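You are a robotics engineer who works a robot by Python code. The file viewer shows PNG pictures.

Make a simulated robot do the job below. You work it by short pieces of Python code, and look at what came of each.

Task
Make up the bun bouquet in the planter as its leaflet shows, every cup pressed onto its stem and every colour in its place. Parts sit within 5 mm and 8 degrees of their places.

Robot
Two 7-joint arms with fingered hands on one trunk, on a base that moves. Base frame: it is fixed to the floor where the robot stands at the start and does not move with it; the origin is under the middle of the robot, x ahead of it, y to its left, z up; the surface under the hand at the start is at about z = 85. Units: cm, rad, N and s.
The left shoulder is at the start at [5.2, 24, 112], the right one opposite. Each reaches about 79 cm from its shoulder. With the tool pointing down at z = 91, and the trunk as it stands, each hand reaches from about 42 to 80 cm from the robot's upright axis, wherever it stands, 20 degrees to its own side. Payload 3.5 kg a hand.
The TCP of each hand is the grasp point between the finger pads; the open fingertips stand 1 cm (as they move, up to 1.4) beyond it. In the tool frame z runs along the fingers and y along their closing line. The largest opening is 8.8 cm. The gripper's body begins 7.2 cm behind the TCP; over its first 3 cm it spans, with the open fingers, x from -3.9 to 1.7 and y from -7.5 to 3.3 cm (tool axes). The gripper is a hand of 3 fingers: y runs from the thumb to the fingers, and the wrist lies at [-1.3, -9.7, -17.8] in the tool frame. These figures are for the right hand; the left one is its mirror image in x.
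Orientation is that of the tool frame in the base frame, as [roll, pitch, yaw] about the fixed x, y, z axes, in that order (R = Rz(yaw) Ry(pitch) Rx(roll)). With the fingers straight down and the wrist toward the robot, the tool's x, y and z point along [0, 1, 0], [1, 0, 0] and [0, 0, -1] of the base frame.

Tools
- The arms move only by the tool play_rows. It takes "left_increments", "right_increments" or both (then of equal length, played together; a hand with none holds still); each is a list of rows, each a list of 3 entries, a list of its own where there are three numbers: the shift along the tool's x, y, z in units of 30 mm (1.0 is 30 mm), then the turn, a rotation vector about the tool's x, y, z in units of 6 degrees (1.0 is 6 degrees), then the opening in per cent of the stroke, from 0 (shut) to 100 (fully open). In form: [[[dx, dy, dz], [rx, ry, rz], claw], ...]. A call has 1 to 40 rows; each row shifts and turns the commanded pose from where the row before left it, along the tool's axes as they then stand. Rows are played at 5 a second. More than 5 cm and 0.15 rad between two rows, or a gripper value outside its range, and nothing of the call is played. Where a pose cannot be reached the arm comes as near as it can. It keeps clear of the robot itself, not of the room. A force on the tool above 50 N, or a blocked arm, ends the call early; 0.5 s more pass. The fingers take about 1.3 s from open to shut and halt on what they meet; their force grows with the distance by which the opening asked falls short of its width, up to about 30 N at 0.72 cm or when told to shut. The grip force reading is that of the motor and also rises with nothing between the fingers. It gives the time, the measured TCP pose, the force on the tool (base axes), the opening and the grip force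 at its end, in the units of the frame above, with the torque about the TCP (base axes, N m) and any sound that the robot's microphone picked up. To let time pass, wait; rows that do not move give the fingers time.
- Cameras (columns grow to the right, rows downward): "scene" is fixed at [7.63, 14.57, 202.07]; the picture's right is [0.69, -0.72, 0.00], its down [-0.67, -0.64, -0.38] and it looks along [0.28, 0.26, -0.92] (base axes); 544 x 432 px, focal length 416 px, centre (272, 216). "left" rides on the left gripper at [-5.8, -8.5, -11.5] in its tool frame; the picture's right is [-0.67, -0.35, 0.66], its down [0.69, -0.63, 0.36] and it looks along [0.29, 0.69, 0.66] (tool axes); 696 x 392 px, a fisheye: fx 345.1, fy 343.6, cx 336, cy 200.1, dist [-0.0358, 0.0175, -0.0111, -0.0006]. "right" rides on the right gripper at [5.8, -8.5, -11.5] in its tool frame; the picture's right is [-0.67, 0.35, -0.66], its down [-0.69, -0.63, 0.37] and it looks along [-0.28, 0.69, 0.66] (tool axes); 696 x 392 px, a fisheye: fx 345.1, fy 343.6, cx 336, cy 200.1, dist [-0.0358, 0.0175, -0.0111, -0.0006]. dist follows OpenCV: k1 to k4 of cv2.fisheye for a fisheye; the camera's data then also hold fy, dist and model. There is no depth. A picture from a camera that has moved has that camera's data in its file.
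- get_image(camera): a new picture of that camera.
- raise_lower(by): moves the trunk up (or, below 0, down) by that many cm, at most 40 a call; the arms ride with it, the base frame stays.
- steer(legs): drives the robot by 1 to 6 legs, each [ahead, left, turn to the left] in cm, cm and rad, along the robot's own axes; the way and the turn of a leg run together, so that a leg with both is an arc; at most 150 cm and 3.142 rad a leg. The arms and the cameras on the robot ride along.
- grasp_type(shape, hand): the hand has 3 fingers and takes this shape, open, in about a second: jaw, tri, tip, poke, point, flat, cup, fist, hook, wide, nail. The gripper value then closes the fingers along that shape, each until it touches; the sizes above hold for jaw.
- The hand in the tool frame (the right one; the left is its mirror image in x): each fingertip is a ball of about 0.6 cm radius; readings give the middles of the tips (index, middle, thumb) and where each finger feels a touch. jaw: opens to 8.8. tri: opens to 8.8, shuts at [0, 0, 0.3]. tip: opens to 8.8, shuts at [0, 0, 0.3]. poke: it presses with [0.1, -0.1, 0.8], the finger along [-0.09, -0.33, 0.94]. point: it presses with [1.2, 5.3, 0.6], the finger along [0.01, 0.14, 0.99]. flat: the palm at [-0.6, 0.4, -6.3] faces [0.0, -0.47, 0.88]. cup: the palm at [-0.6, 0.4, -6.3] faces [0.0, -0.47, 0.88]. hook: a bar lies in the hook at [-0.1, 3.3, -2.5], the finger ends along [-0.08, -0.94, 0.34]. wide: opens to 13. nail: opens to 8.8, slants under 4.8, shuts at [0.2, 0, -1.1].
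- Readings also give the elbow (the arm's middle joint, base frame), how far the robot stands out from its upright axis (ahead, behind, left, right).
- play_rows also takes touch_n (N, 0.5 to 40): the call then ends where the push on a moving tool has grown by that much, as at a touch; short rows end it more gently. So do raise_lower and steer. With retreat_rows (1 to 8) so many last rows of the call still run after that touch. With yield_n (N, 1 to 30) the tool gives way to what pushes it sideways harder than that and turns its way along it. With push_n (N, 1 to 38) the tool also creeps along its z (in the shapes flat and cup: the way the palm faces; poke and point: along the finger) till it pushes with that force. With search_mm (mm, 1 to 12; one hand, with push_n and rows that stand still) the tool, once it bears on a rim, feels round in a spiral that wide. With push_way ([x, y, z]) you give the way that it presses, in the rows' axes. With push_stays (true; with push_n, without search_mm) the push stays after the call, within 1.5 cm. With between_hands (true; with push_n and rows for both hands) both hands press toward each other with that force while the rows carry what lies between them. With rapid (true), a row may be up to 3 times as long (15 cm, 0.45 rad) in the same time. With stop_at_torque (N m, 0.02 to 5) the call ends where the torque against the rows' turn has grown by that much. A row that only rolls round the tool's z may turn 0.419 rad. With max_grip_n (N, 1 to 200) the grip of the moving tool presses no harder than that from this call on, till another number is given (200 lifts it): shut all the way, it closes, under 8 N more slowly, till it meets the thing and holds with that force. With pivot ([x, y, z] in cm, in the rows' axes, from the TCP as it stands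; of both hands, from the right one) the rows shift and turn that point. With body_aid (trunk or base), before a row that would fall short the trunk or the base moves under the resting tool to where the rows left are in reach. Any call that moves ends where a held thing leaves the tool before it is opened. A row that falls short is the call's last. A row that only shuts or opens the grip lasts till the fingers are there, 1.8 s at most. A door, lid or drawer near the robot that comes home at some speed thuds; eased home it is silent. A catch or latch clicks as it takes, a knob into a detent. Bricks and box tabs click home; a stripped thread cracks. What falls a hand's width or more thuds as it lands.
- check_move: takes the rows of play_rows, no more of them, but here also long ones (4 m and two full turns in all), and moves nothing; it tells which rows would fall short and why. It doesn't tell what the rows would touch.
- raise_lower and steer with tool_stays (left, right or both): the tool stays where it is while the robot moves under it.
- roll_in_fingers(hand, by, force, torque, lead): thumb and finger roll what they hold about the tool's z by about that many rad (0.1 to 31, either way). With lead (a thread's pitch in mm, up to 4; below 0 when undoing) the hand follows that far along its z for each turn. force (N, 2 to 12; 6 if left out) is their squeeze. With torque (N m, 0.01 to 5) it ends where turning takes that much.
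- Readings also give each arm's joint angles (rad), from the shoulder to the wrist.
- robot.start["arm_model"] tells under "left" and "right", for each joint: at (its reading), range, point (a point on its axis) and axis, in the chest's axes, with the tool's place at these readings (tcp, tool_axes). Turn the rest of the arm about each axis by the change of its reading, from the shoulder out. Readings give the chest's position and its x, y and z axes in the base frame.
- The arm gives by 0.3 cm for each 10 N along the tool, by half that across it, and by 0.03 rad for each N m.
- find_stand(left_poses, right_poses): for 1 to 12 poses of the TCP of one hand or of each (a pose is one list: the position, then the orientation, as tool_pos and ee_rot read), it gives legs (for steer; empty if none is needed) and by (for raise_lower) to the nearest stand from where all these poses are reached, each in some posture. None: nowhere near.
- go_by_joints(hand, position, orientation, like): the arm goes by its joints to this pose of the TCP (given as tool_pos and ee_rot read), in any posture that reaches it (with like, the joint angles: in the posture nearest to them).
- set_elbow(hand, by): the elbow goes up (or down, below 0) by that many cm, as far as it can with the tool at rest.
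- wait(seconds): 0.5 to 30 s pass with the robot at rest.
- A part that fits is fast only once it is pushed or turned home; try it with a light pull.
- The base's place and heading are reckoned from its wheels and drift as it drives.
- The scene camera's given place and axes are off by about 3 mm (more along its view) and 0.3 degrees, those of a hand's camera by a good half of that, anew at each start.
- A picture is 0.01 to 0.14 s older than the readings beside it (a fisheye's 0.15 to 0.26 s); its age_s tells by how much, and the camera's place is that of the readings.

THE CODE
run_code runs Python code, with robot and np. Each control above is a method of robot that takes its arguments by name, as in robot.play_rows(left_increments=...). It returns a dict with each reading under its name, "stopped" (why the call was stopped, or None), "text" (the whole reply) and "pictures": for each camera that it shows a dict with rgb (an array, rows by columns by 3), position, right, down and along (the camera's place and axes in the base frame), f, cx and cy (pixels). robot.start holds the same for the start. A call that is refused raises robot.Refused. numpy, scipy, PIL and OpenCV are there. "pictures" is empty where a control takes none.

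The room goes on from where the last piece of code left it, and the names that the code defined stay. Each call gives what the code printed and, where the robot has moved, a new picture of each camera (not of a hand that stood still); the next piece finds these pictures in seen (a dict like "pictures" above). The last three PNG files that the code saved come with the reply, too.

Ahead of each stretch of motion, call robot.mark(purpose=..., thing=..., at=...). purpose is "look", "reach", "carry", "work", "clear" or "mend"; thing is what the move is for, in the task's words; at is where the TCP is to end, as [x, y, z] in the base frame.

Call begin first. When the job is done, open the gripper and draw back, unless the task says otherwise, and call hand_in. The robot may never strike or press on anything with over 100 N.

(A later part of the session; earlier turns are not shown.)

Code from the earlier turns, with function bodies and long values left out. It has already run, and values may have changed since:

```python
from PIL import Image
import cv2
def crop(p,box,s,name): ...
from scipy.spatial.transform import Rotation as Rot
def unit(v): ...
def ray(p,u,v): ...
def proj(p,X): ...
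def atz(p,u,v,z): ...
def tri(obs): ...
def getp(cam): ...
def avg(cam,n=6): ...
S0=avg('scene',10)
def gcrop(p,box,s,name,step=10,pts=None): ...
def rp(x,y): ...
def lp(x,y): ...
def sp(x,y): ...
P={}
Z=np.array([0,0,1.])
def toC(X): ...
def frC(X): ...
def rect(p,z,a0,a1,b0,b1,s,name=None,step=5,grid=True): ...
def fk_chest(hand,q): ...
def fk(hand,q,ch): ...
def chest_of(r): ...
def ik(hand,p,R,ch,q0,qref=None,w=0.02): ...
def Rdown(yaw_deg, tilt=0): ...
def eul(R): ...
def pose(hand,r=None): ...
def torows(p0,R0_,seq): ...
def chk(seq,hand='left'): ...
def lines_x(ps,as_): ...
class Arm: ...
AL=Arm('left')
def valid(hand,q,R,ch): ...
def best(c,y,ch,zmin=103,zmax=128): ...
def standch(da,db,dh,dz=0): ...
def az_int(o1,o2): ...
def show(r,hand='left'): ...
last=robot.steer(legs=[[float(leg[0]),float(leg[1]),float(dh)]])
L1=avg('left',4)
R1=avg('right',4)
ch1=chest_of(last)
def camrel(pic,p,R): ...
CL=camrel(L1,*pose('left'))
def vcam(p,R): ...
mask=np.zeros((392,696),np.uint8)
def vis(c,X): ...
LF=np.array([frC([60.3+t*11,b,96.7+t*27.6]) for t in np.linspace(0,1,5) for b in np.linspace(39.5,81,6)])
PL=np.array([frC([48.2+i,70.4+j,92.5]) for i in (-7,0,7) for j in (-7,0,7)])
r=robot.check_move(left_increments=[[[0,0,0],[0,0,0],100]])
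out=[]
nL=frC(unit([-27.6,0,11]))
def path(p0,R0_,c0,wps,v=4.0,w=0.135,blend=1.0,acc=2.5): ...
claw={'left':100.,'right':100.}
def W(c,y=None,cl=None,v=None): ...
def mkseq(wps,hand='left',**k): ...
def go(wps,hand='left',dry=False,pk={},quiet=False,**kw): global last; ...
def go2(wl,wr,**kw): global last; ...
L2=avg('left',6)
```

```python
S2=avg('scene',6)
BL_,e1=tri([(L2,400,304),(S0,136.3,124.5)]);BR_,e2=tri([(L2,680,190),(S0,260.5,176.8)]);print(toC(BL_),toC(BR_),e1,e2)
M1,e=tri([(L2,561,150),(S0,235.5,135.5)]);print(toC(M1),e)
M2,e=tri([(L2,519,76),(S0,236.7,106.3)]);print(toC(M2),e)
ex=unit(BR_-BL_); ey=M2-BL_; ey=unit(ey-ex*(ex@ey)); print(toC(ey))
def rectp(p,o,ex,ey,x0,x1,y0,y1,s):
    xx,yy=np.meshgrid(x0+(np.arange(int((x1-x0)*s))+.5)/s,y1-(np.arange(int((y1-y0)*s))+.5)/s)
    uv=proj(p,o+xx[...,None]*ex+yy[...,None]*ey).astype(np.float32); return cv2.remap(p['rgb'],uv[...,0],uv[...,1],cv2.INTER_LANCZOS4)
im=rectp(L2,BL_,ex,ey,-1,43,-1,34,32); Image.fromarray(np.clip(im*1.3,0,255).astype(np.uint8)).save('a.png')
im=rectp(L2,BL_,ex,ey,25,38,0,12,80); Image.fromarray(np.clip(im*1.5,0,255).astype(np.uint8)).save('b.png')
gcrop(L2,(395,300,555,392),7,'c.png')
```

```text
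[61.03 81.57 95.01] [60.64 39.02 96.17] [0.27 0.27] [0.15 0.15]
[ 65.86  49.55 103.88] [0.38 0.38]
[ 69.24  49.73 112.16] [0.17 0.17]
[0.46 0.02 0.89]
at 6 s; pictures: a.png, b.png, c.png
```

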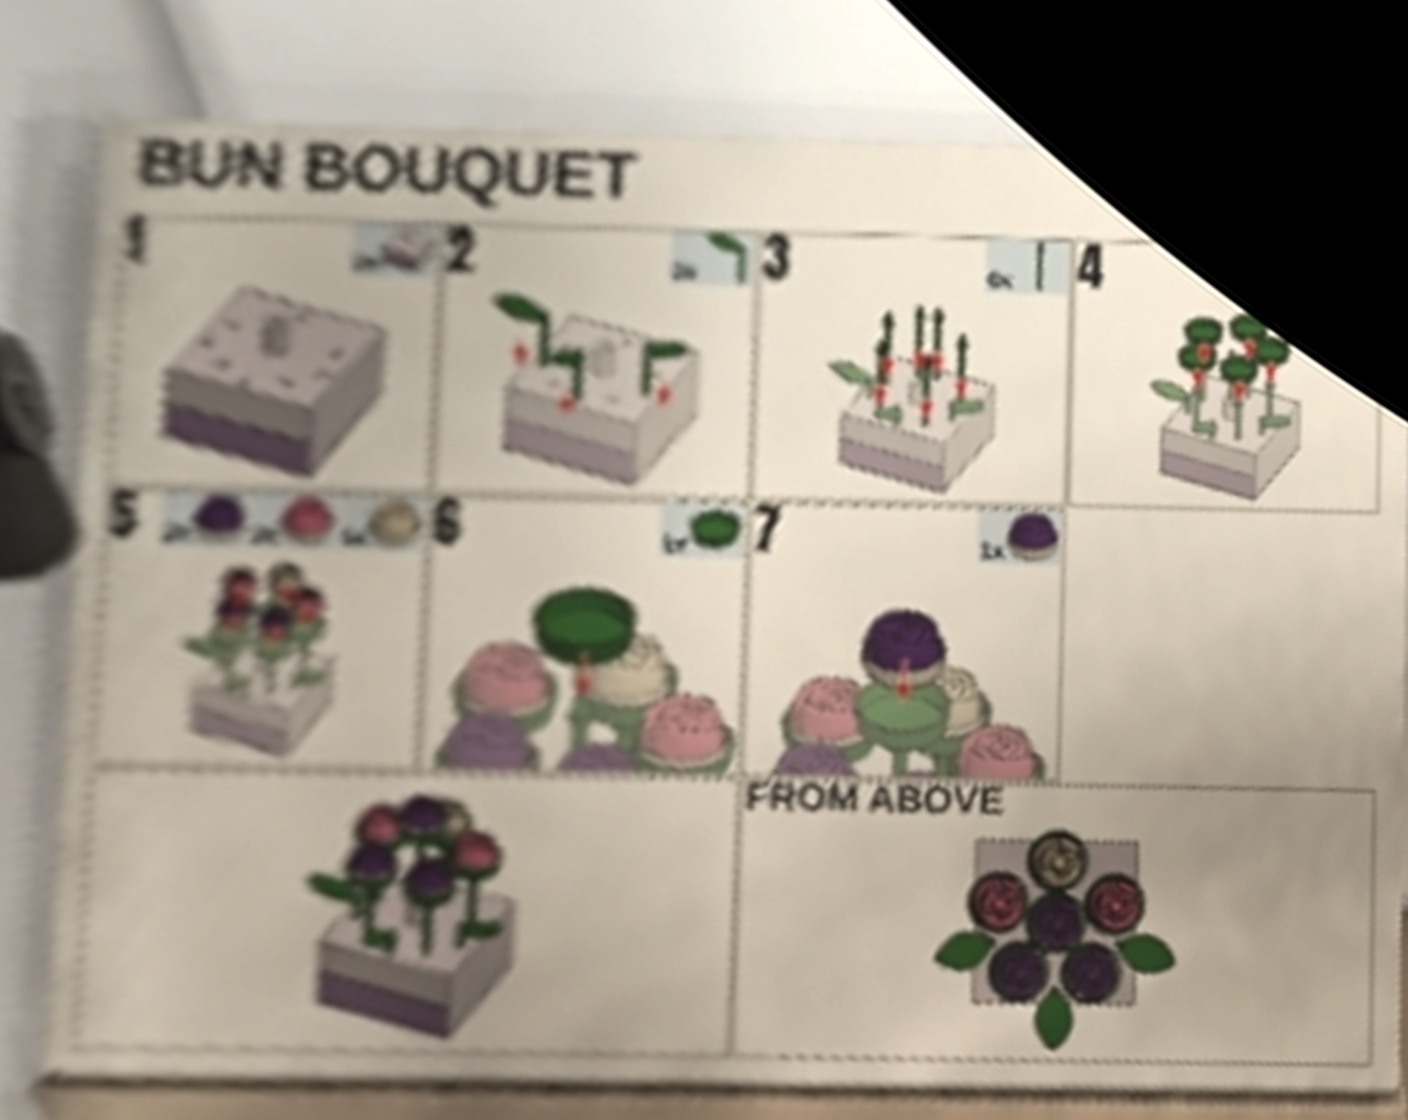

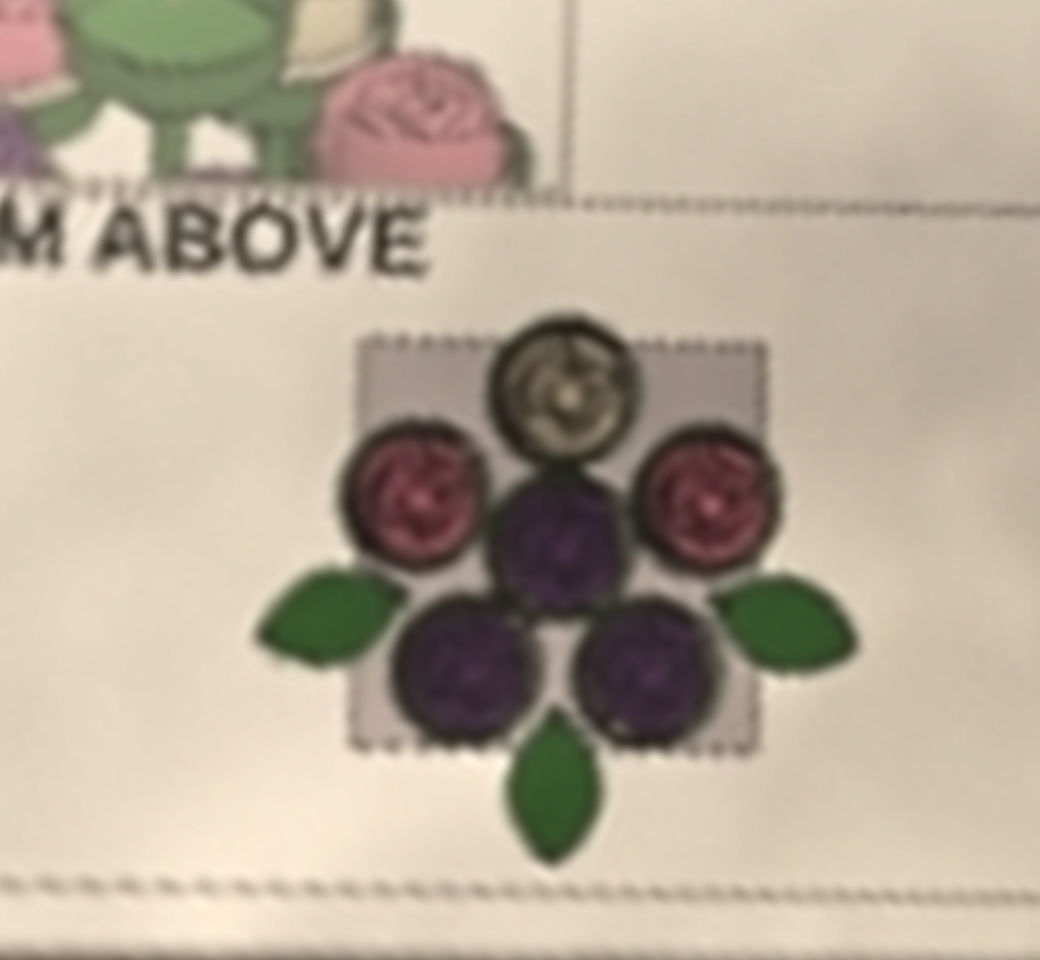

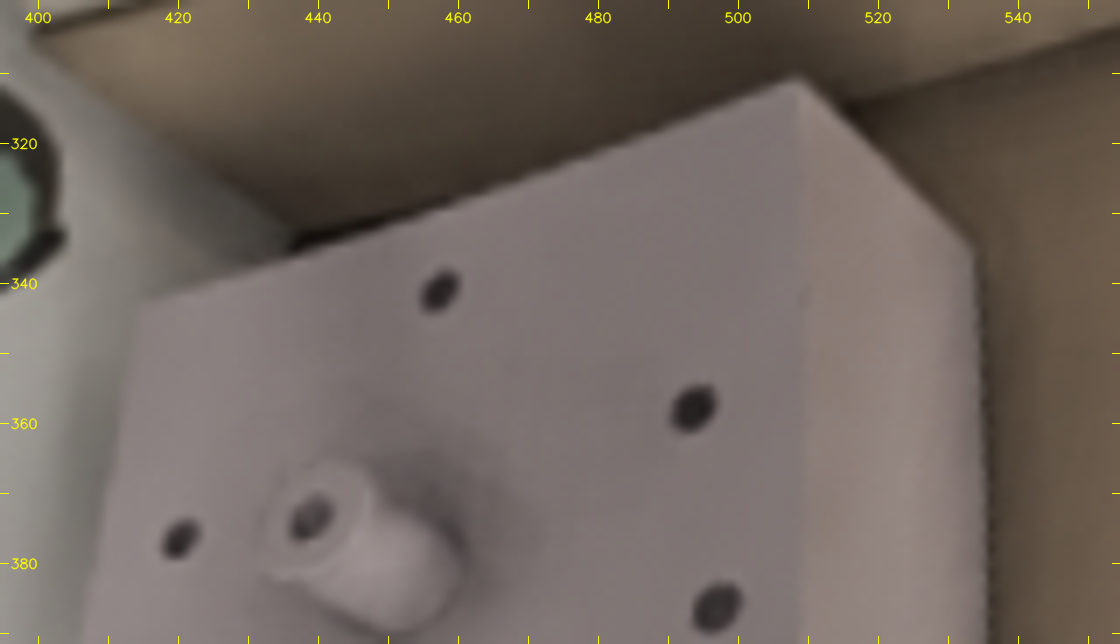

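```python
robot.mark(purpose='reach',thing='first leaf',at=list(map(float,frC((68,14,92)))))
wps=[((54,40,110),Rdown(70,8),55),((64,20,104),90,55),((68,14,101),90,55)]
p,R,seq=mkseq(wps);print(len(seq))
go(wps,dry=True)
for c,y in [((54,40,110),Rdown(70,8)),((64,20,104),Rdown(90)),((68,14,101),Rdown(90))]:
    q,el,mg=AL.sols(frC(c),y,ch1,18); print(c)
    for i in range(18):
        if mg[i]>0 and valid('left',q[i],y,ch1): print('   ',q[i],toC(el[i]),'%.2f'%mg[i])
rows=torows(p,R,seq+[(frC((68,14,96)),Rdown(90),55),(frC((68,14,91)),Rdown(90),55)]);print(robot.check_move(left_increments=rows)['text'])
```

```text
15
15 rows: left hand would fall short: row 7, 8, 9, 10, 11, 12, 13, 14, 15 (row 7: joint 1, 7 at its end (1 is at the shoulder); short by 0.8 cm and 0.017 rad; another posture of the arm reaches the last pose; with body_aid the robot looks for a place from which the rows are in reach)
(54, 40, 110)
    [ 2.96  0.68  2.41  2.21  2.02 -0.57  2.19] [ 30.52  20.15 146.64] 0.01
    [ 2.74  0.47  2.29  2.21  2.59 -0.26  1.57] [ 33.53  12.36 144.02] 0.23
    [ 2.5   0.29  2.13  2.21 -2.18 -0.32  0.19] [ 36.83   6.13 138.82] 0.30
    [ 2.23  0.15  1.93  2.21 -1.63 -0.66 -0.07] [ 40.02   2.23 131.66] 0.30
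    [ 1.93  0.08  1.7   2.21 -1.33 -1.04 -0.03] [ 42.72   1.13 123.4 ] 0.30
    [ 1.62  0.08  1.46  2.21 -1.07 -1.43  0.11] [ 44.6    2.95 115.05] 0.30
    [ 1.32  0.15  1.22  2.21 -0.77 -1.85  0.33] [ 45.44   7.48 107.6 ] 0.30
    [ 1.05  0.28  1.02  2.21 -0.35 -2.32  0.69] [ 45.14  14.17 101.96] 0.30
(64, 20, 104)
    [ 1.86  1.34 -1.8   1.63  2.51 -2.43 -2.76] [ 46.17  33.05 127.56] 0.24
    [ 2.31  0.09  2.48  1.63 -2.49 -1.13  1.76] [ 37.8    0.21 131.86] 0.08
    [ 2.12 -0.08  2.18  1.63 -2.07 -1.29  1.54] [ 37.58  -2.96 125.8 ] 0.32
    [ 1.88 -0.18  1.82  1.63 -1.68 -1.54  1.45] [ 37.95  -3.94 119.03] 0.22
    [ 1.6  -0.19  1.44  1.63 -1.3  -1.85  1.47] [ 38.87  -2.61 112.37] 0.21
    [ 1.34 -0.12  1.08  1.63 -0.86 -2.24  1.63] [ 40.23   0.87 106.63] 0.28
    [ 1.14  0.03  0.76  1.63 -0.16 -2.83  2.1 ] [ 41.87   6.08 102.5 ] 0.04
(68, 14, 101)
    [ 1.69  1.09 -1.63  1.33  2.46 -2.48 -2.77] [ 49.33  26.63 123.68] 0.24
    [ 2.05 -0.04  2.27  1.33 -2.11 -1.42  1.85] [ 39.26  -2.12 124.16] 0.30
    [ 1.85 -0.14  1.91  1.33 -1.72 -1.62  1.76] [ 39.    -3.15 118.63] 0.26
    [ 1.63 -0.17  1.53  1.33 -1.31 -1.89  1.77] [ 39.38  -2.34 113.07] 0.23
    [ 1.41 -0.12  1.15  1.33 -0.87 -2.22  1.91] [ 40.36   0.21 108.15] 0.28
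    [ 1.22 -0.01  0.8   1.33 -0.27 -2.66  2.24] [ 41.83   4.21 104.47] 0.20
left hand would fall short: row 7, 8, 9, 10, 11, 12, 13, 14, 15 (row 7: joint 1, 7 at its end (1 is at the shoulder); short by 0.8 cm and 0.017 rad; another posture of the arm reaches the last pose; with body_aid the robot looks for a place from which the rows are in reach)
left fingertips at the last pose, as now bent (base frame): [[60.2, 37.0, 90.8], [58.8, 36.6, 90.8], [61.6, 30.7, 90.8]]
at 6 s; pictures: scene
```

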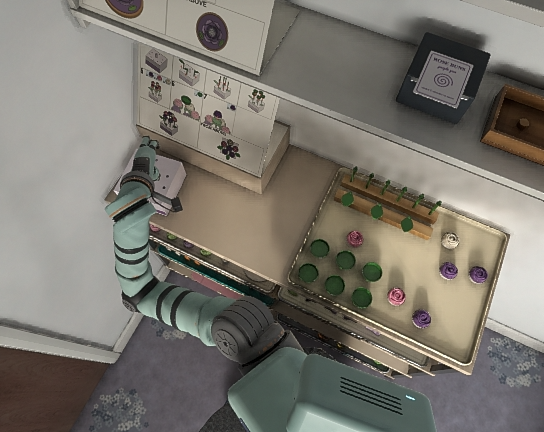

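```python
def sweep(q0,q1,ch,n=11):
    for t in np.linspace(0,1,n):
        q=q0+(q1-q0)*t; p,R,pts,_=fk('left',q,ch); y=toC(R[:,1])
        print('%.1f'%t,'tcp',toC(p),'z',toC(R[:,2]),'yaw %.0f'%np.degrees(np.arctan2(y[1],y[0])),'el',toC(pts[3]),'wr',toC(pts[5]),'cam',toC(p+R@CL[0]))
ch1=chest_of(last); q0=np.array(last['left_joint angles'])
q,el,mg=AL.sols(frC((68,14,101)),Rdown(90),ch1,72)
for zt in (106,112,118):
    i=np.argmin(np.abs(el[:,2]-zt)+100*(mg<.15)+100*(q[:,2]<0)); print(q[i],toC(el[i]),mg[i]); sweep(q0,q[i],ch1)
for seq in [[((50,45,108),20),((62,14,102),40),((68,14,100),90),((68,14,91),90)],
            [((50,45,108),0),((68,14,102),0),((68,14,100),90),((68,14,91),90)],
            [((50,60,112),Rdown(90,28)),((58,30,106),Rdown(110,20)),((68,14,100),90),((68,14,91),90)],
            [((48,60,112),Rdown(100,40)),((60,20,106),Rdown(100,30)),((68,14,100),90),((68,14,91),90)]]:
    print(chk(seq).split('\n')[0])
```

```text
[ 1.27 -0.04  0.89  1.31 -0.46 -2.52  2.13] [ 41.25   3.25 105.58] 0.34554649328571463
0.0 tcp [ 43.36  56.01 119.54] z [ 0.41  0.24 -0.88] yaw 30 el [ 17.31  48.38 103.98] wr [ 28.06  48.61 130.62] cam [ 35.1   44.41 125.8 ]
0.1 tcp [ 44.1   60.28 113.69] z [ 0.41  0.12 -0.9 ] yaw 50 el [20.05 45.84 99.67] wr [ 30.04  52.16 125.86] cam [ 38.2   48.77 122.34]
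0.2 tcp [ 45.77  62.04 106.37] z [ 0.4  -0.   -0.92] yaw 64 el [23.42 42.53 96.11] wr [ 33.38  54.21 120.4 ] cam [ 42.14  51.84 117.54]
0.3 tcp [48.5  60.95 98.75] z [ 0.37 -0.13 -0.92] yaw 73 el [27.2  38.51 93.51] wr [ 38.09  54.36 114.87] cam [ 47.02  52.88 111.97]
0.4 tcp [52.09 57.13 92.02] z [ 0.31 -0.25 -0.92] yaw 81 el [31.15 33.89 92.04] wr [ 43.94  52.34 109.97] cam [ 52.73  51.4  106.47]
0.5 tcp [56.15 51.14 87.16] z [ 0.22 -0.34 -0.91] yaw 87 el [34.97 28.79 91.78] wr [ 50.48  48.07 106.39] cam [ 58.87  47.31 101.99]
0.6 tcp [60.24 43.74 84.77] z [ 0.12 -0.39 -0.91] yaw 92 el [38.41 23.39 92.75] wr [ 57.07  41.67 104.7 ] cam [64.89 40.9  99.34]
0.7 tcp [64.01 35.75 85.11] z [ 0.02 -0.38 -0.92] yaw 94 el [41.19 17.89 94.87] wr [ 62.97  33.49 105.25] cam [70.17 32.75 99.08]
0.8 tcp [67.16 27.82 88.18] z [-0.05 -0.31 -0.95] yaw 94 el [43.1  12.48 97.99] wr [ 67.39  24.02 108.11] cam [ 74.14  23.59 101.43]
0.9 tcp [69.44 20.34 93.82] z [-0.06 -0.17 -0.98] yaw 92 el [ 43.97   7.36 101.91] wr [ 69.63  13.88 113.05] cam [ 76.33  14.14 106.31]
1.0 tcp [ 70.45  13.45 101.78] z [-0.  0. -1.] yaw 90 el [ 43.69   2.7  106.36] wr [ 69.19   3.76 119.56] cam [ 76.34   4.98 113.43]
[ 1.57 -0.16  1.44  1.31 -1.21 -1.96  1.81] [ 39.45  -1.58 112.  ] 0.24390927569923831
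0.0 tcp [ 43.36  56.01 119.54] z [ 0.41  0.24 -0.88] yaw 30 el [ 17.31  48.38 103.98] wr [ 28.06  48.61 130.62] cam [ 35.1   44.41 125.8 ]
0.1 tcp [ 42.99  61.89 114.83] z [ 0.48  0.16 -0.86] yaw 55 el [20.43 45.42 99.12] wr [ 28.57  52.65 125.7 ] cam [ 37.21  49.89 122.87]
0.2 tcp [ 43.46  65.15 107.38] z [ 0.51  0.08 -0.86] yaw 74 el [24.36 41.48 95.27] wr [ 30.76  55.21 119.69] cam [ 40.06  54.26 117.95]
0.3 tcp [45.36 64.94 98.65] z [ 0.5  -0.03 -0.87] yaw 86 el [28.77 36.67 92.75] wr [ 34.77  55.79 113.34] cam [ 44.1   56.43 111.61]
0.4 tcp [48.69 61.15 90.44] z [ 0.45 -0.14 -0.88] yaw 96 el [33.25 31.17 91.75] wr [ 40.45  54.04 107.56] cam [ 49.46  55.62 104.96]
0.5 tcp [52.98 54.43 84.34] z [ 0.37 -0.26 -0.89] yaw 103 el [37.4  25.19 92.34] wr [ 47.32  49.84 103.27] cam [55.81 51.58 99.36]
0.6 tcp [57.56 45.91 81.32] z [ 0.24 -0.35 -0.9 ] yaw 107 el [40.83 19.02 94.47] wr [ 54.64  43.29 101.22] cam [62.48 44.65 96.02]
0.7 tcp [61.91 36.83 81.74] z [ 0.11 -0.38 -0.92] yaw 108 el [43.2  12.93 97.93] wr [ 61.45  34.76 101.92] cam [68.62 35.6  95.72]
0.8 tcp [65.7  28.15 85.5 ] z [-0.01 -0.33 -0.94] yaw 104 el [ 44.26   7.21 102.44] wr [ 66.76  24.82 105.49] cam [73.42 25.4  98.73]
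0.9 tcp [68.72 20.33 92.34] z [-0.06 -0.19 -0.98] yaw 97 el [ 43.87   2.1  107.61] wr [ 69.61  14.2  111.66] cam [ 76.22  14.94 104.86]
1.0 tcp [ 70.57  13.38 101.99] z [-0.  0. -1.] yaw 90 el [ 42.01  -2.19 112.99] wr [ 69.3    3.7  119.77] cam [ 76.45   4.91 113.63]
[ 1.8  -0.15  1.82  1.31 -1.62 -1.69  1.77] [ 38.94  -2.79 117.37] 0.25520945534871436
0.0 tcp [ 43.36  56.01 119.54] z [ 0.41  0.24 -0.88] yaw 30 el [ 17.31  48.38 103.98] wr [ 28.06  48.61 130.62] cam [ 35.1   44.41 125.8 ]
0.1 tcp [ 42.26  62.8  115.86] z [ 0.53  0.19 -0.83] yaw 59 el [20.89 45.25 98.92] wr [ 27.61  52.87 125.79] cam [ 36.54  50.52 123.52]
0.2 tcp [ 41.74  66.97 108.42] z [ 0.58  0.13 -0.8 ] yaw 82 el [25.36 41.03 95.08] wr [ 29.02  55.7  119.51] cam [ 38.49  55.77 118.72]
0.3 tcp [42.89 67.24 98.88] z [ 0.58  0.05 -0.81] yaw 96 el [30.3  35.86 92.81] wr [ 32.55  56.52 112.65] cam [ 41.76  58.74 111.85]
0.4 tcp [45.93 63.27 89.53] z [ 0.54 -0.06 -0.84] yaw 107 el [35.22 29.95 92.33] wr [ 38.1   54.91 106.28] cam [ 46.73  58.35 104.27]
0.5 tcp [50.29 55.81 82.52] z [ 0.45 -0.2  -0.87] yaw 116 el [39.63 23.61 93.68] wr [ 45.19  50.69 101.48] cam [53.17 54.25 97.73]
0.6 tcp [55.13 46.36 79.13] z [ 0.31 -0.33 -0.89] yaw 121 el [43.06 17.15 96.74] wr [52.98 44.   99.16] cam [60.29 46.85 93.79]
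0.7 tcp [59.78 36.57 79.7 ] z [ 0.15 -0.39 -0.91] yaw 120 el [ 45.13  10.91 101.2 ] wr [60.39 35.22 99.93] cam [67.05 37.15 93.43]
0.8 tcp [63.98 27.63 83.95] z [ 0.   -0.35 -0.94] yaw 112 el [ 45.59   5.23 106.67] wr [ 66.24  25.01 103.94] cam [72.5  26.29 96.9 ]
0.9 tcp [67.68 19.95 91.51] z [-0.07 -0.21 -0.98] yaw 101 el [ 44.35   0.35 112.62] wr [ 69.47  14.18 110.88] cam [ 75.84  15.28 103.91]
1.0 tcp [ 70.51  13.27 102.16] z [-0.  0. -1.] yaw 90 el [ 41.44  -3.52 118.53] wr [ 69.24   3.59 119.94] cam [ 76.4   4.8 113.8]
left hand would fall short: row 3, 4 (row 3: joint 1, 2, 7 at its end (1 is at the shoulder); short by 3.0 cm and 0.419 rad; another posture of the arm reaches the last pose; with body_aid the robot looks for a place from which the rows are in reach)
left hand would fall short: row 4 (row 4: joint 3, 7 at its end (1 is at the shoulder); short by 5.6 cm and 0.017 rad; another posture of the arm reaches the last pose; with body_aid the robot looks for a place from which the rows are in reach)
every row is in reach
every row is in reach
at 6 s; pictures: scene
```

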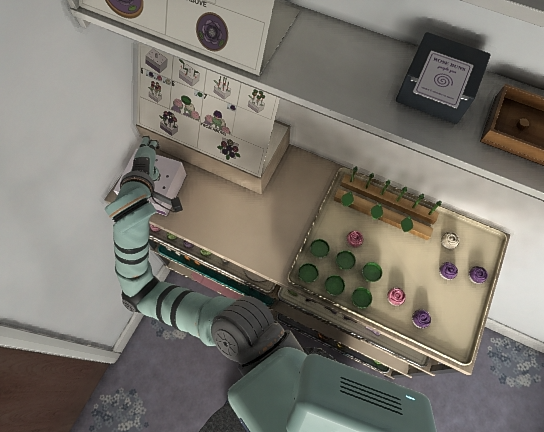

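```python
cands=[[((47,56,116),Rdown(80,28),55),((54,36,110),Rdown(90,15),55),((66,16,104),90,55)],
[((47,58,116),Rdown(90,28),55),((54,36,110),Rdown(95,18),55),((66,16,104),90,55)],
[((47,58,116),Rdown(90,30),55),((54,36,111),Rdown(100,25),55),((66,16,104),90,55)],
[((47,60,115),Rdown(100,30),55),((54,36,110),Rdown(100,25),55),((66,16,104),90,55)]]
for w in cands: go(w+[((68,14,100),90,55),((68,14,91),90,55)],dry=True)
```

```text
23 rows: left hand would fall short: row 9, 10, 11, 12, 13, 14, 15, 16, 17, 18, 19 (row 9: joint 1, 6 at its end (1 is at the shoulder); short by 4.2 cm and 0.052 rad; another posture of the arm reaches the last pose; with body_aid the robot looks for a place from which the rows are in reach)
25 rows: left hand would fall short: row 9, 10, 11, 12, 13, 14, 15, 16, 17, 18, 19, 20, 21 (row 9: joint 1, 6 at its end (1 is at the shoulder); short by 1.0 cm and 0.052 rad; another posture of the arm reaches the last pose; with body_aid the robot looks for a place from which the rows are in reach)
25 rows: left hand would fall short: row 9, 10, 11, 12, 13, 14, 15, 16, 17, 18, 19, 20 (row 9: joint 1, 6 at its end (1 is at the shoulder); short by 1.2 cm and 0.052 rad; another posture of the arm reaches the last pose; with body_aid the robot looks for a place from which the rows are in reach)
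27 rows: left hand would fall short: row 10, 11, 12, 13, 14, 15, 16, 17, 18, 19, 20, 21, 22 (row 10: joint 1, 6 at its end (1 is at the shoulder); short by 0.7 cm and 0.105 rad; another posture of the arm reaches the last pose; with body_aid the robot looks for a place from which the rows are in reach)
at 6 s; pictures: scene
```

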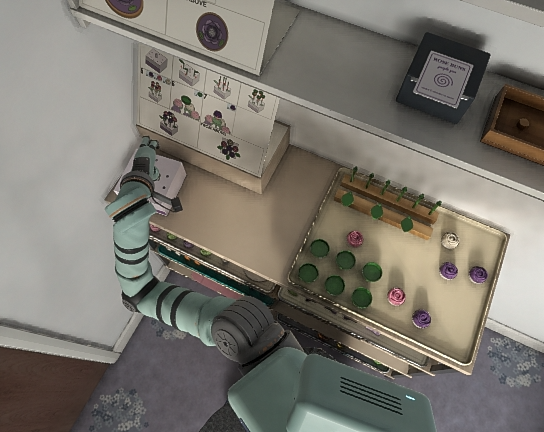

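```python
import itertools,time
def ok(wps,hand='left',**k):
    p,R,seq=mkseq(wps,hand,**k); rows=torows(p,R,seq)
    if len(rows)>40: return False,len(rows)
    return 'every row' in robot.check_move(**{hand+'_increments':rows})['text'].split('\n')[0],len(rows)
t0=time.time();good=[]
for (a,b,z),y,t1,t2 in itertools.product([(49,60,113),(52,54,112),(50,58,108)],(75,90,105),(28,42),(15,30)):
    w=[((a,b,z),Rdown(y,t1),55),((55,34,108),Rdown(max(y,90),t2),55),((66,16,103),90,55),((68,14,91),90,55)]
    o,n=ok(w)
    if o: good.append((n,a,b,z,y,t1,t2))
    if time.time()-t0>100: break
print(sorted(good),time.time()-t0)
```

```text
[(21, 52, 54, 112, 75, 28, 15), (21, 52, 54, 112, 75, 28, 30), (21, 52, 54, 112, 75, 42, 15), (21, 52, 54, 112, 75, 42, 30), (22, 50, 58, 108, 75, 28, 15), (22, 50, 58, 108, 75, 28, 30), (22, 50, 58, 108, 75, 42, 15), (22, 50, 58, 108, 75, 42, 30), (23, 49, 60, 113, 75, 28, 15), (23, 49, 60, 113, 75, 28, 30), (23, 49, 60, 113, 75, 42, 15), (23, 49, 60, 113, 75, 42, 30), (23, 52, 54, 112, 90, 42, 15), (23, 52, 54, 112, 90, 42, 30), (24, 50, 58, 108, 90, 28, 15), (24, 50, 58, 108, 90, 28, 30), (24, 50, 58, 108, 90, 42, 15), (24, 50, 58, 108, 90, 42, 30), (25, 49, 60, 113, 90, 28, 15), (25, 49, 60, 113, 90, 28, 30), (25, 49, 60, 113, 90, 42, 15), (25, 49, 60, 113, 90, 42, 30), (25, 52, 54, 112, 105, 42, 15), (25, 52, 54, 112, 105, 42, 30), (26, 50, 58, 108, 105, 42, 15), (26, 50, 58, 108, 105, 42, 30), (27, 49, 60, 113, 105, 42, 15), (27, 49, 60, 113, 105, 42, 30)] 8.425423383712769
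at 6 s; pictures: scene
```

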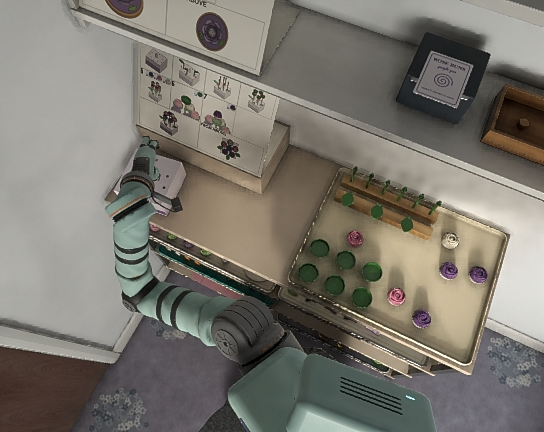

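```python
robot.mark(purpose='reach',thing='first leaf',at=list(map(float,frC((68,14,92)))))
go([((52,54,112),Rdown(78,30),55),((55,34,108),Rdown(90,18),55),((66,16,103),90,55),((68,14,99),90,55)])
print(toC(last['chest position']))
L3=avg('left',6)
gcrop(L3,(300,100,620,392),4,'a.png')
```

```text
t 12.7 stopped: None | C [68.09 14.13 99.05] yaw 90.2 z [ 0. -0. -1.] F [-0.03 -0.1  -0.4 ] T [-0.01 -0.04 -0.01] open 4.96 grip 0.0
   q [ 1.1  -0.05  0.73  1.48 -0.15 -2.75  2.29] elbow [ 41.89   3.98 102.07] tips [[-0.51, 3.12, 0.29], [0.94, 3.06, 0.31], [-0.07, -3.12, 0.33]]
   > left joints allow a turn about the tool's z of: [3.84, -0.698]
[  6.22   1.13 117.46]
at 13 s; pictures: scene, left, a.png
```

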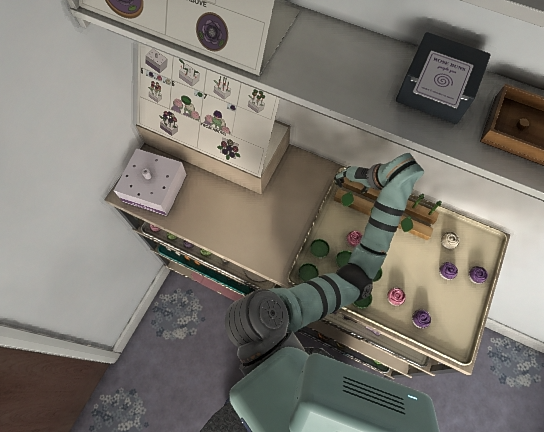

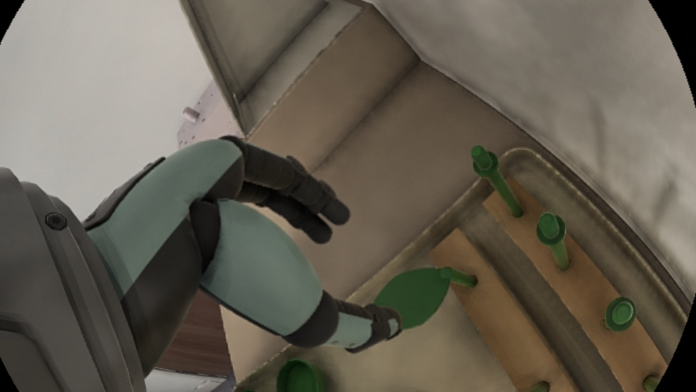

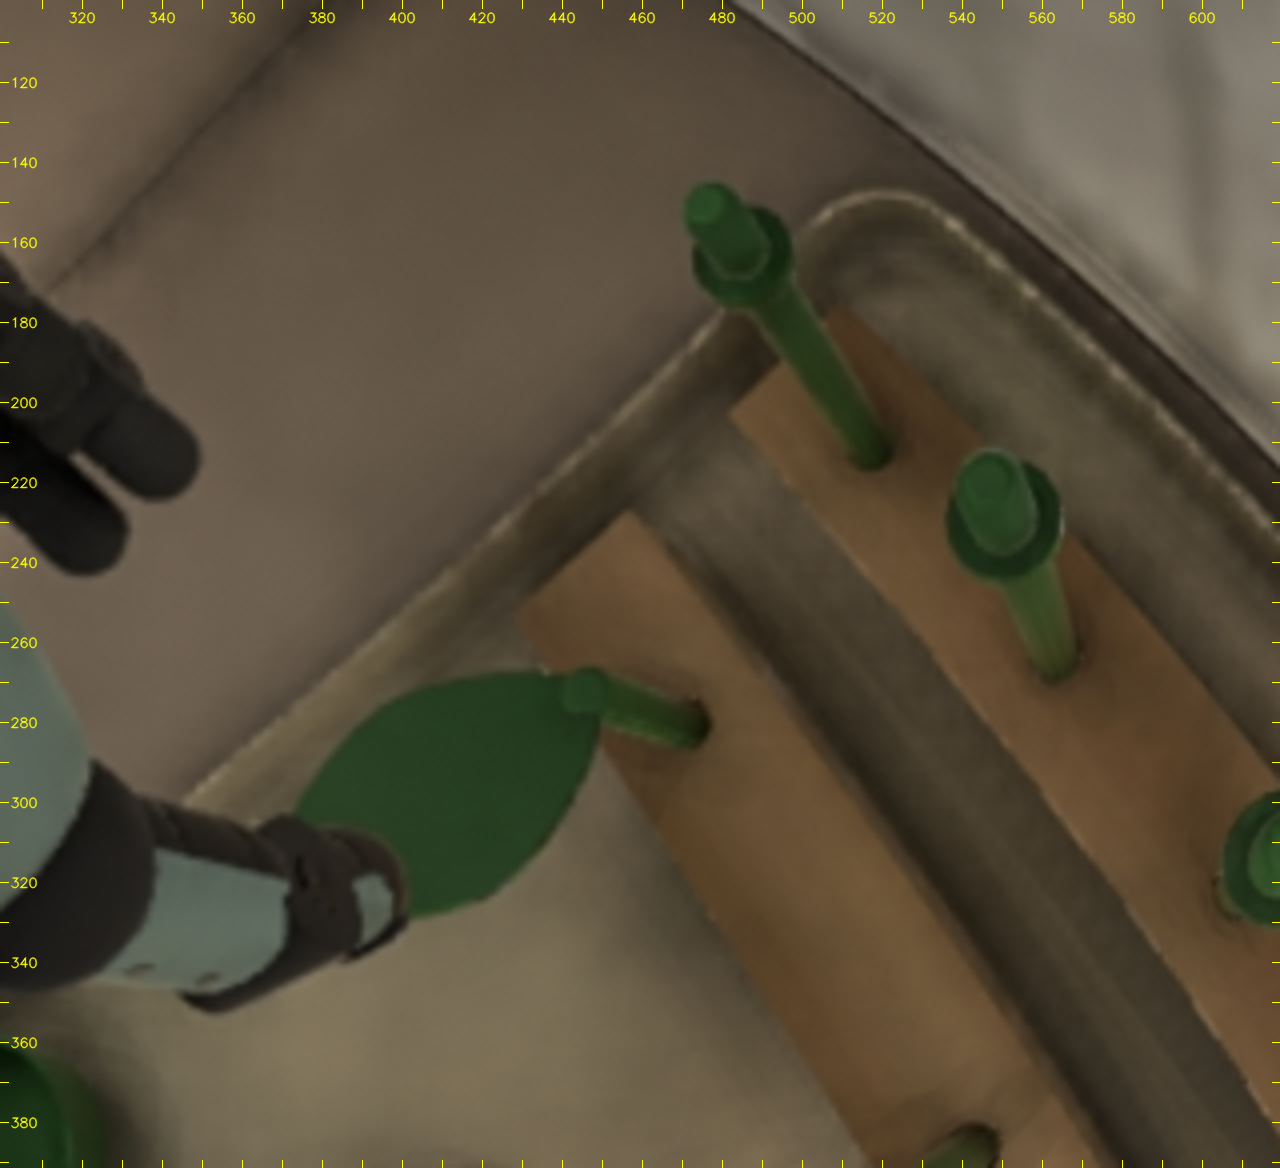

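```python
def bright(p,g=1.6):
    q=dict(p); q['rgb']=np.clip(p['rgb']*g,0,255).astype(np.uint8); return q
gcrop(bright(L1,1.3),(375,10,535,235),6,'a.png')
gcrop(bright(R1,1.3),(10,0,210,150),6,'b.png')
gcrop(bright(L3,2),(360,245,490,345),10,'c.png')
```

```text
at 13 s; pictures: a.png, b.png, c.png
```

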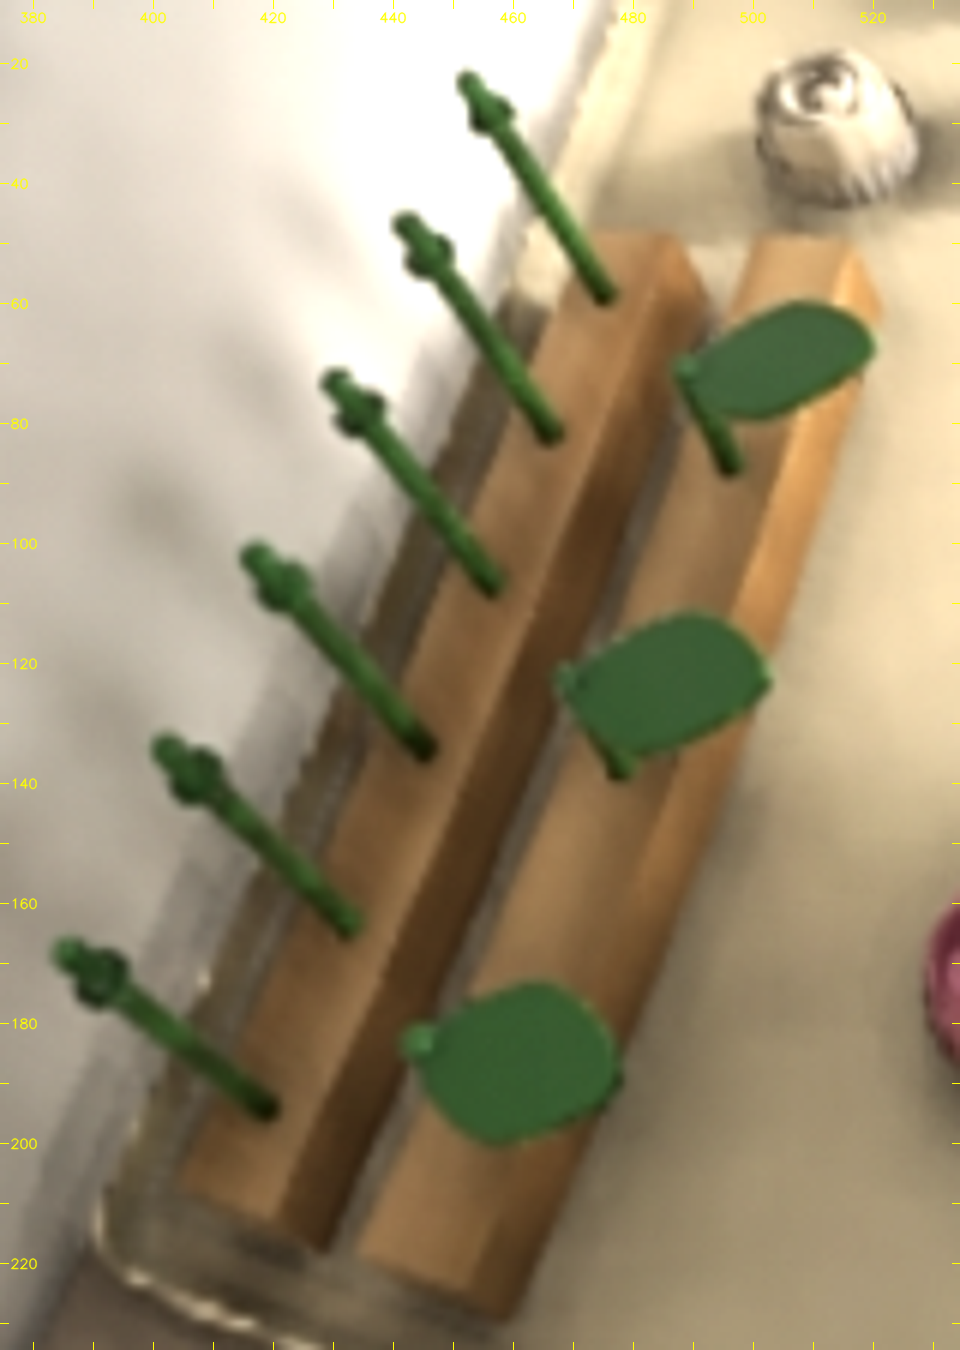

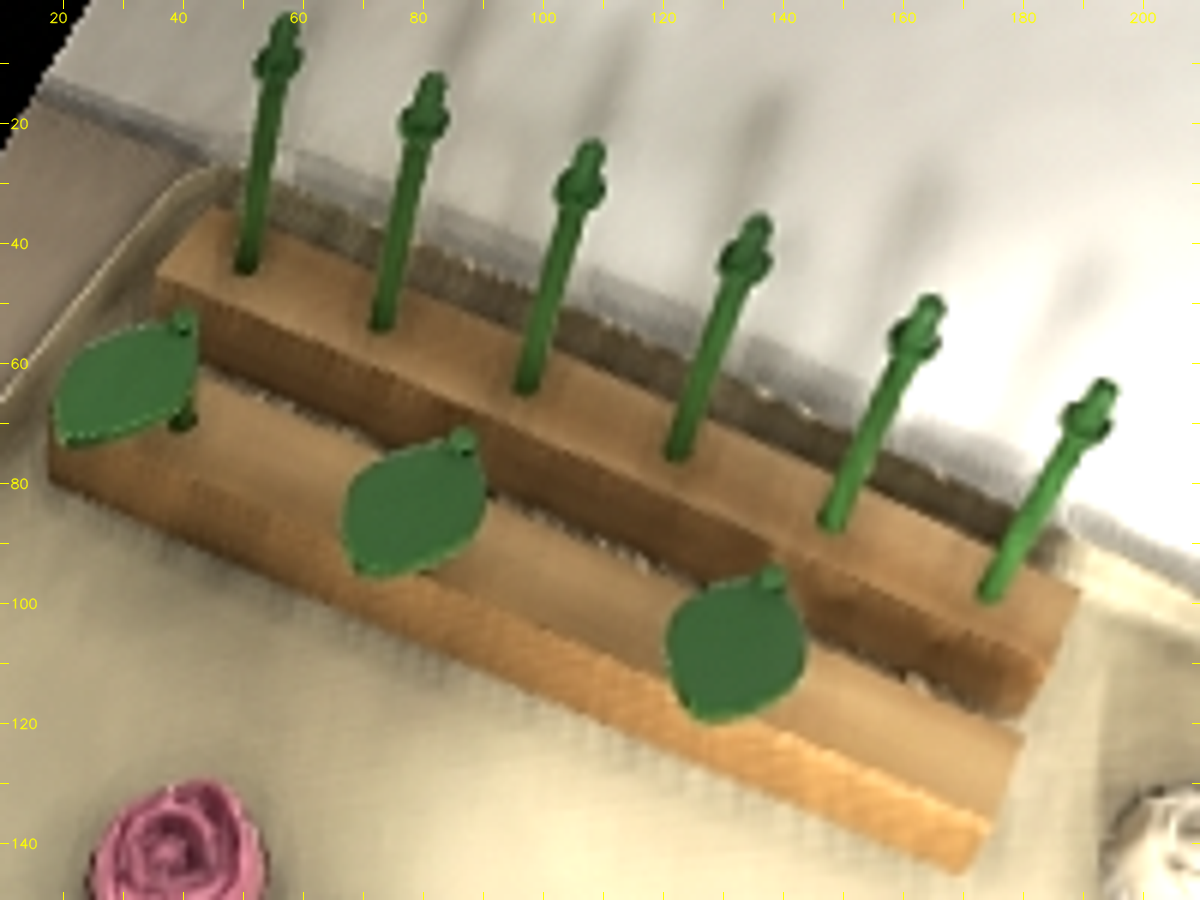

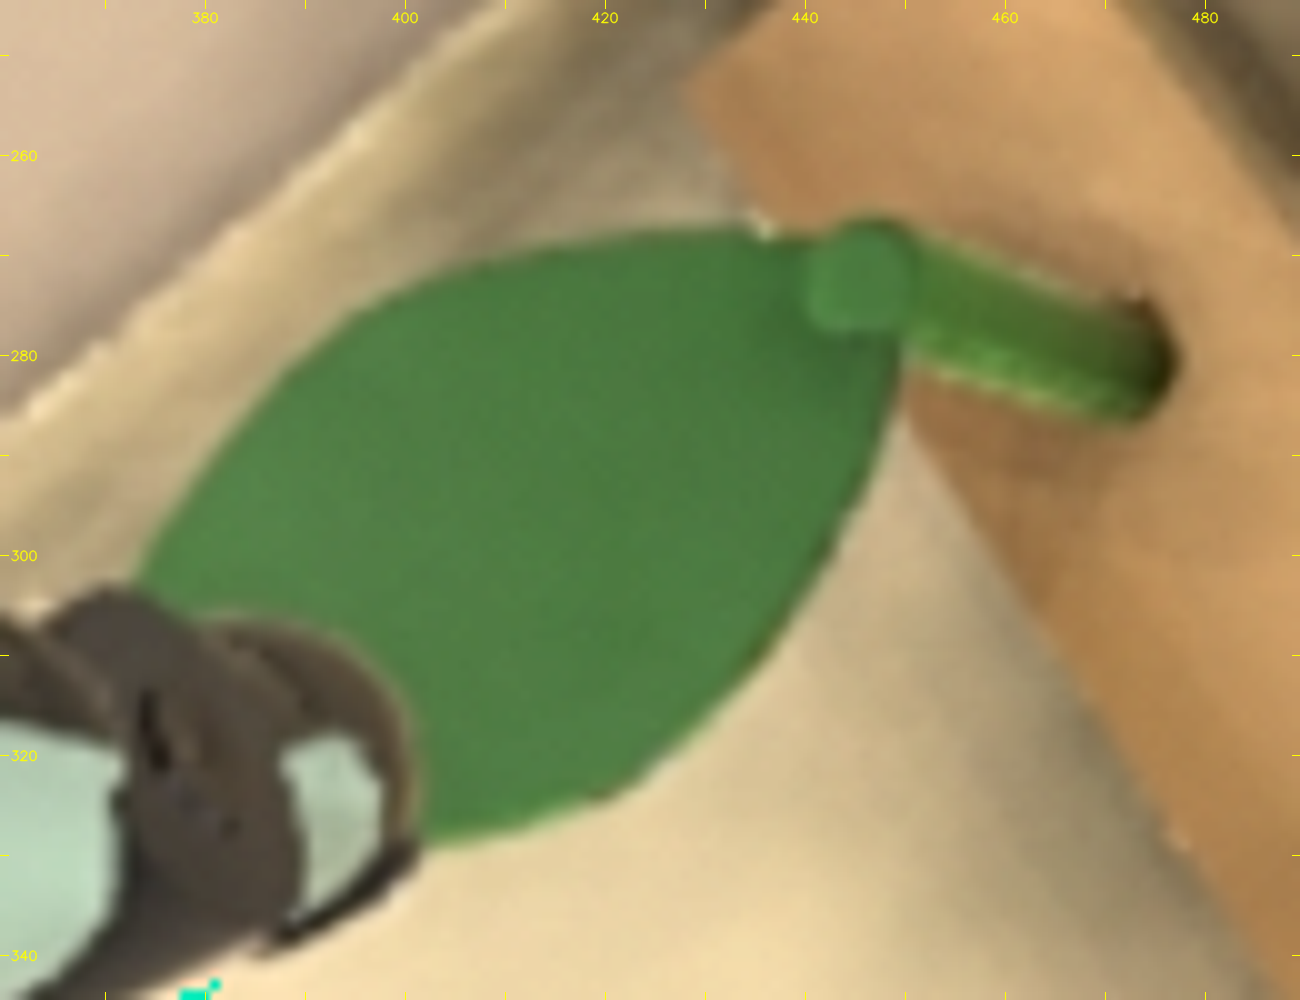

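```python
def l1(x,y): return (L1,375+x/6-.5,10+y/6-.5)
def r1(x,y): return (R1,10+x/6-.5,y/6-.5)
T=dict(l1t=[l1(418,1043),r1(183,320),(L3,445.5,272)],l1b=[r1(183,420),(L3,472,280)],l1tip=[l1(623,1077),r1(60,443)],
l2t=[l1(566,683),r1(464,437)],l2b=[l1(620,768),(L3,543.5,386)],l2tip=[l1(773,682),r1(360,575)],l3t=[l1(685,370),r1(773,576)],l3tip=[l1(875,348),r1(702,720)],
s1t=[l1(68,953),r1(287,20),(L3,476,151)],s1b=[l1(263,1105),r1(246,266),(L3,517,211.5)],s1c=[l1(98,977),r1(278,60),(L3,485,163.5)],
s2t=[l1(167,748),r1(435,81),(L3,546.5,219.5)],s2b=[l1(348,922),r1(382,323),(L3,563,264)],s2c=[l1(196,777),r1(425,120),(L3,550.5,229)],
s3t=[l1(255,555),r1(593,149)],s3b=[l1(424,750),r1(526,385)],s4t=[l1(335,380),r1(760,224)],s4b=[l1(490,585),r1(678,453)],
s5t=[l1(406,222),r1(931,303)],s5b=[l1(551,433),r1(831,523)],s6t=[l1(468,81),r1(1105,388)],s6b=[l1(605,295),r1(989,594)])
Q={}
for k,o in T.items():
    X,e=tri(o);Q[k]=toC(X); print(k,Q[k],e, (Q[k]-toC(P[k])) if k in P else '')
print('left only',toC(tri([l1(418,1043),(L3,445.5,272)])[0]),toC(tri([l1(68,953),(L3,476,151)])[0]),toC(tri([l1(167,748),(L3,546.5,219.5)])[0]),toC(tri([l1(263,1105),(L3,517,211.5)])[0]))
d=np.linalg.norm(frC(Q['s2c'])-L3['position']);print('collar dia',28.5/345*d, 'rod',12/345*np.linalg.norm(frC(Q['s2b'])-L3['position']),'stalk',11/345*np.linalg.norm(frC(Q['l1t'])-L3['position']))
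```

```text
l1t [69.66 13.71 92.25] [0.14 0.14 0.14] [-0.21 -0.32  0.39]
l1b [70.03 13.87 87.96] [0.05 0.05] [-0.44 -0.08  0.28]
l1tip [63.89 13.61 93.88] [0.13 0.13] 
l2t [69.57  4.7  92.4 ] [0.07 0.07] [-0.31 -0.3   0.47]
l2b [70.03  4.68 88.38] [0.15 0.15] 
l2tip [63.94  4.65 93.74] [0.1 0.1] 
l3t [69.43 -4.26 92.49] [0.08 0.08] 
l3tip [64.06 -4.35 93.68] [0.09 0.09] 
s1t [75.4  15.15 97.01] [0.1  0.14 0.1 ] [ 0.29 -0.63 -0.32]
s1b [75.39 15.15 88.47] [0.19 0.25 0.12] [-0.46 -0.36  0.66]
s1c [75.41 15.15 95.75] [0.15 0.2  0.08] 
s2t [75.42 10.16 96.97] [0.12 0.13 0.15] 
s2b [75.37 10.15 88.47] [0.17 0.2  0.13] [-0.44 -0.35  0.59]
s2c [75.43 10.17 95.7 ] [0.13 0.15 0.13] 
s3t [75.2   5.13 97.13] [0.11 0.11] [-0.29 -0.48  0.42]
s3b [75.2   5.16 88.59] [0.13 0.13] [-0.6  -0.27  0.67]
s4t [75.16  0.17 97.16] [0.11 0.11] [-0.3  -0.43  0.37]
s4b [75.23  0.14 88.59] [0.17 0.17] [-0.44 -0.35  0.48]
s5t [75.07 -4.74 97.25] [0.11 0.11] 
s5b [75.09 -4.77 88.72] [0.19 0.19] [-0.61 -0.25  0.65]
s6t [75.02 -9.67 97.28] [0.14 0.14] [-0.66 -0.26  0.78]
s6b [75.05 -9.72 88.77] [0.18 0.18] [-0.89 -0.14  1.13]
left only [69.71 13.68 92.39] [75.43 15.11 97.12] [75.43 10.15 97.12] [75.43 15.09 88.73]
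collar dia 1.2973855208031393 rod 0.788648765286769 stalk 0.6543968522958962
at 13 s; pictures: none, as the robot has not moved
```

```python
root=np.array([69.68,13.70,92.1]);tip=np.array([63.9,13.62,93.85])
ex=frC(unit(tip-root)); ey=unit(np.cross(Z,ex))
ims=[rectp(bright(p,g),frC(root),ex,ey,-1,7,-2.5,2.5,70) for p,g in ((L3,2),(L1,1.3),(R1,1.3))]
for im in ims:
    for x in range(-1,8): cv2.line(im,(int((x+1)*70),0),(int((x+1)*70),350),(255,255,0),1)
    for y in range(-2,3): cv2.line(im,(0,int((2.5-y)*70)),(560,int((2.5-y)*70)),(255,255,0),1)
Image.fromarray(np.vstack(ims)).save('a.png')
p,R=pose('left'); tips=np.array(last['left_fingertips'])@R.T+p
print(proj(L3,tips))
def circ(c,r,n=40,ax=(0,0,1)):
    ax=unit(ax);u=unit(np.cross(ax,[.3,.5,.1]));v=np.cross(ax,u);t=np.linspace(0,2*np.pi,n,endpoint=False)
    return c+r*(np.outer(np.cos(t),u)+np.outer(np.sin(t),v))
gcrop(bright(L3,2),(280,170,420,360),6,'b.png',pts=np.vstack([proj(L3,circ(t,.6,30,t-L3['position'])) for t in tips]))
```

```text
[[339.44 208.99]
 [321.29 228.69]
 [387.39 315.38]]
at 13 s; pictures: a.png, b.png
```

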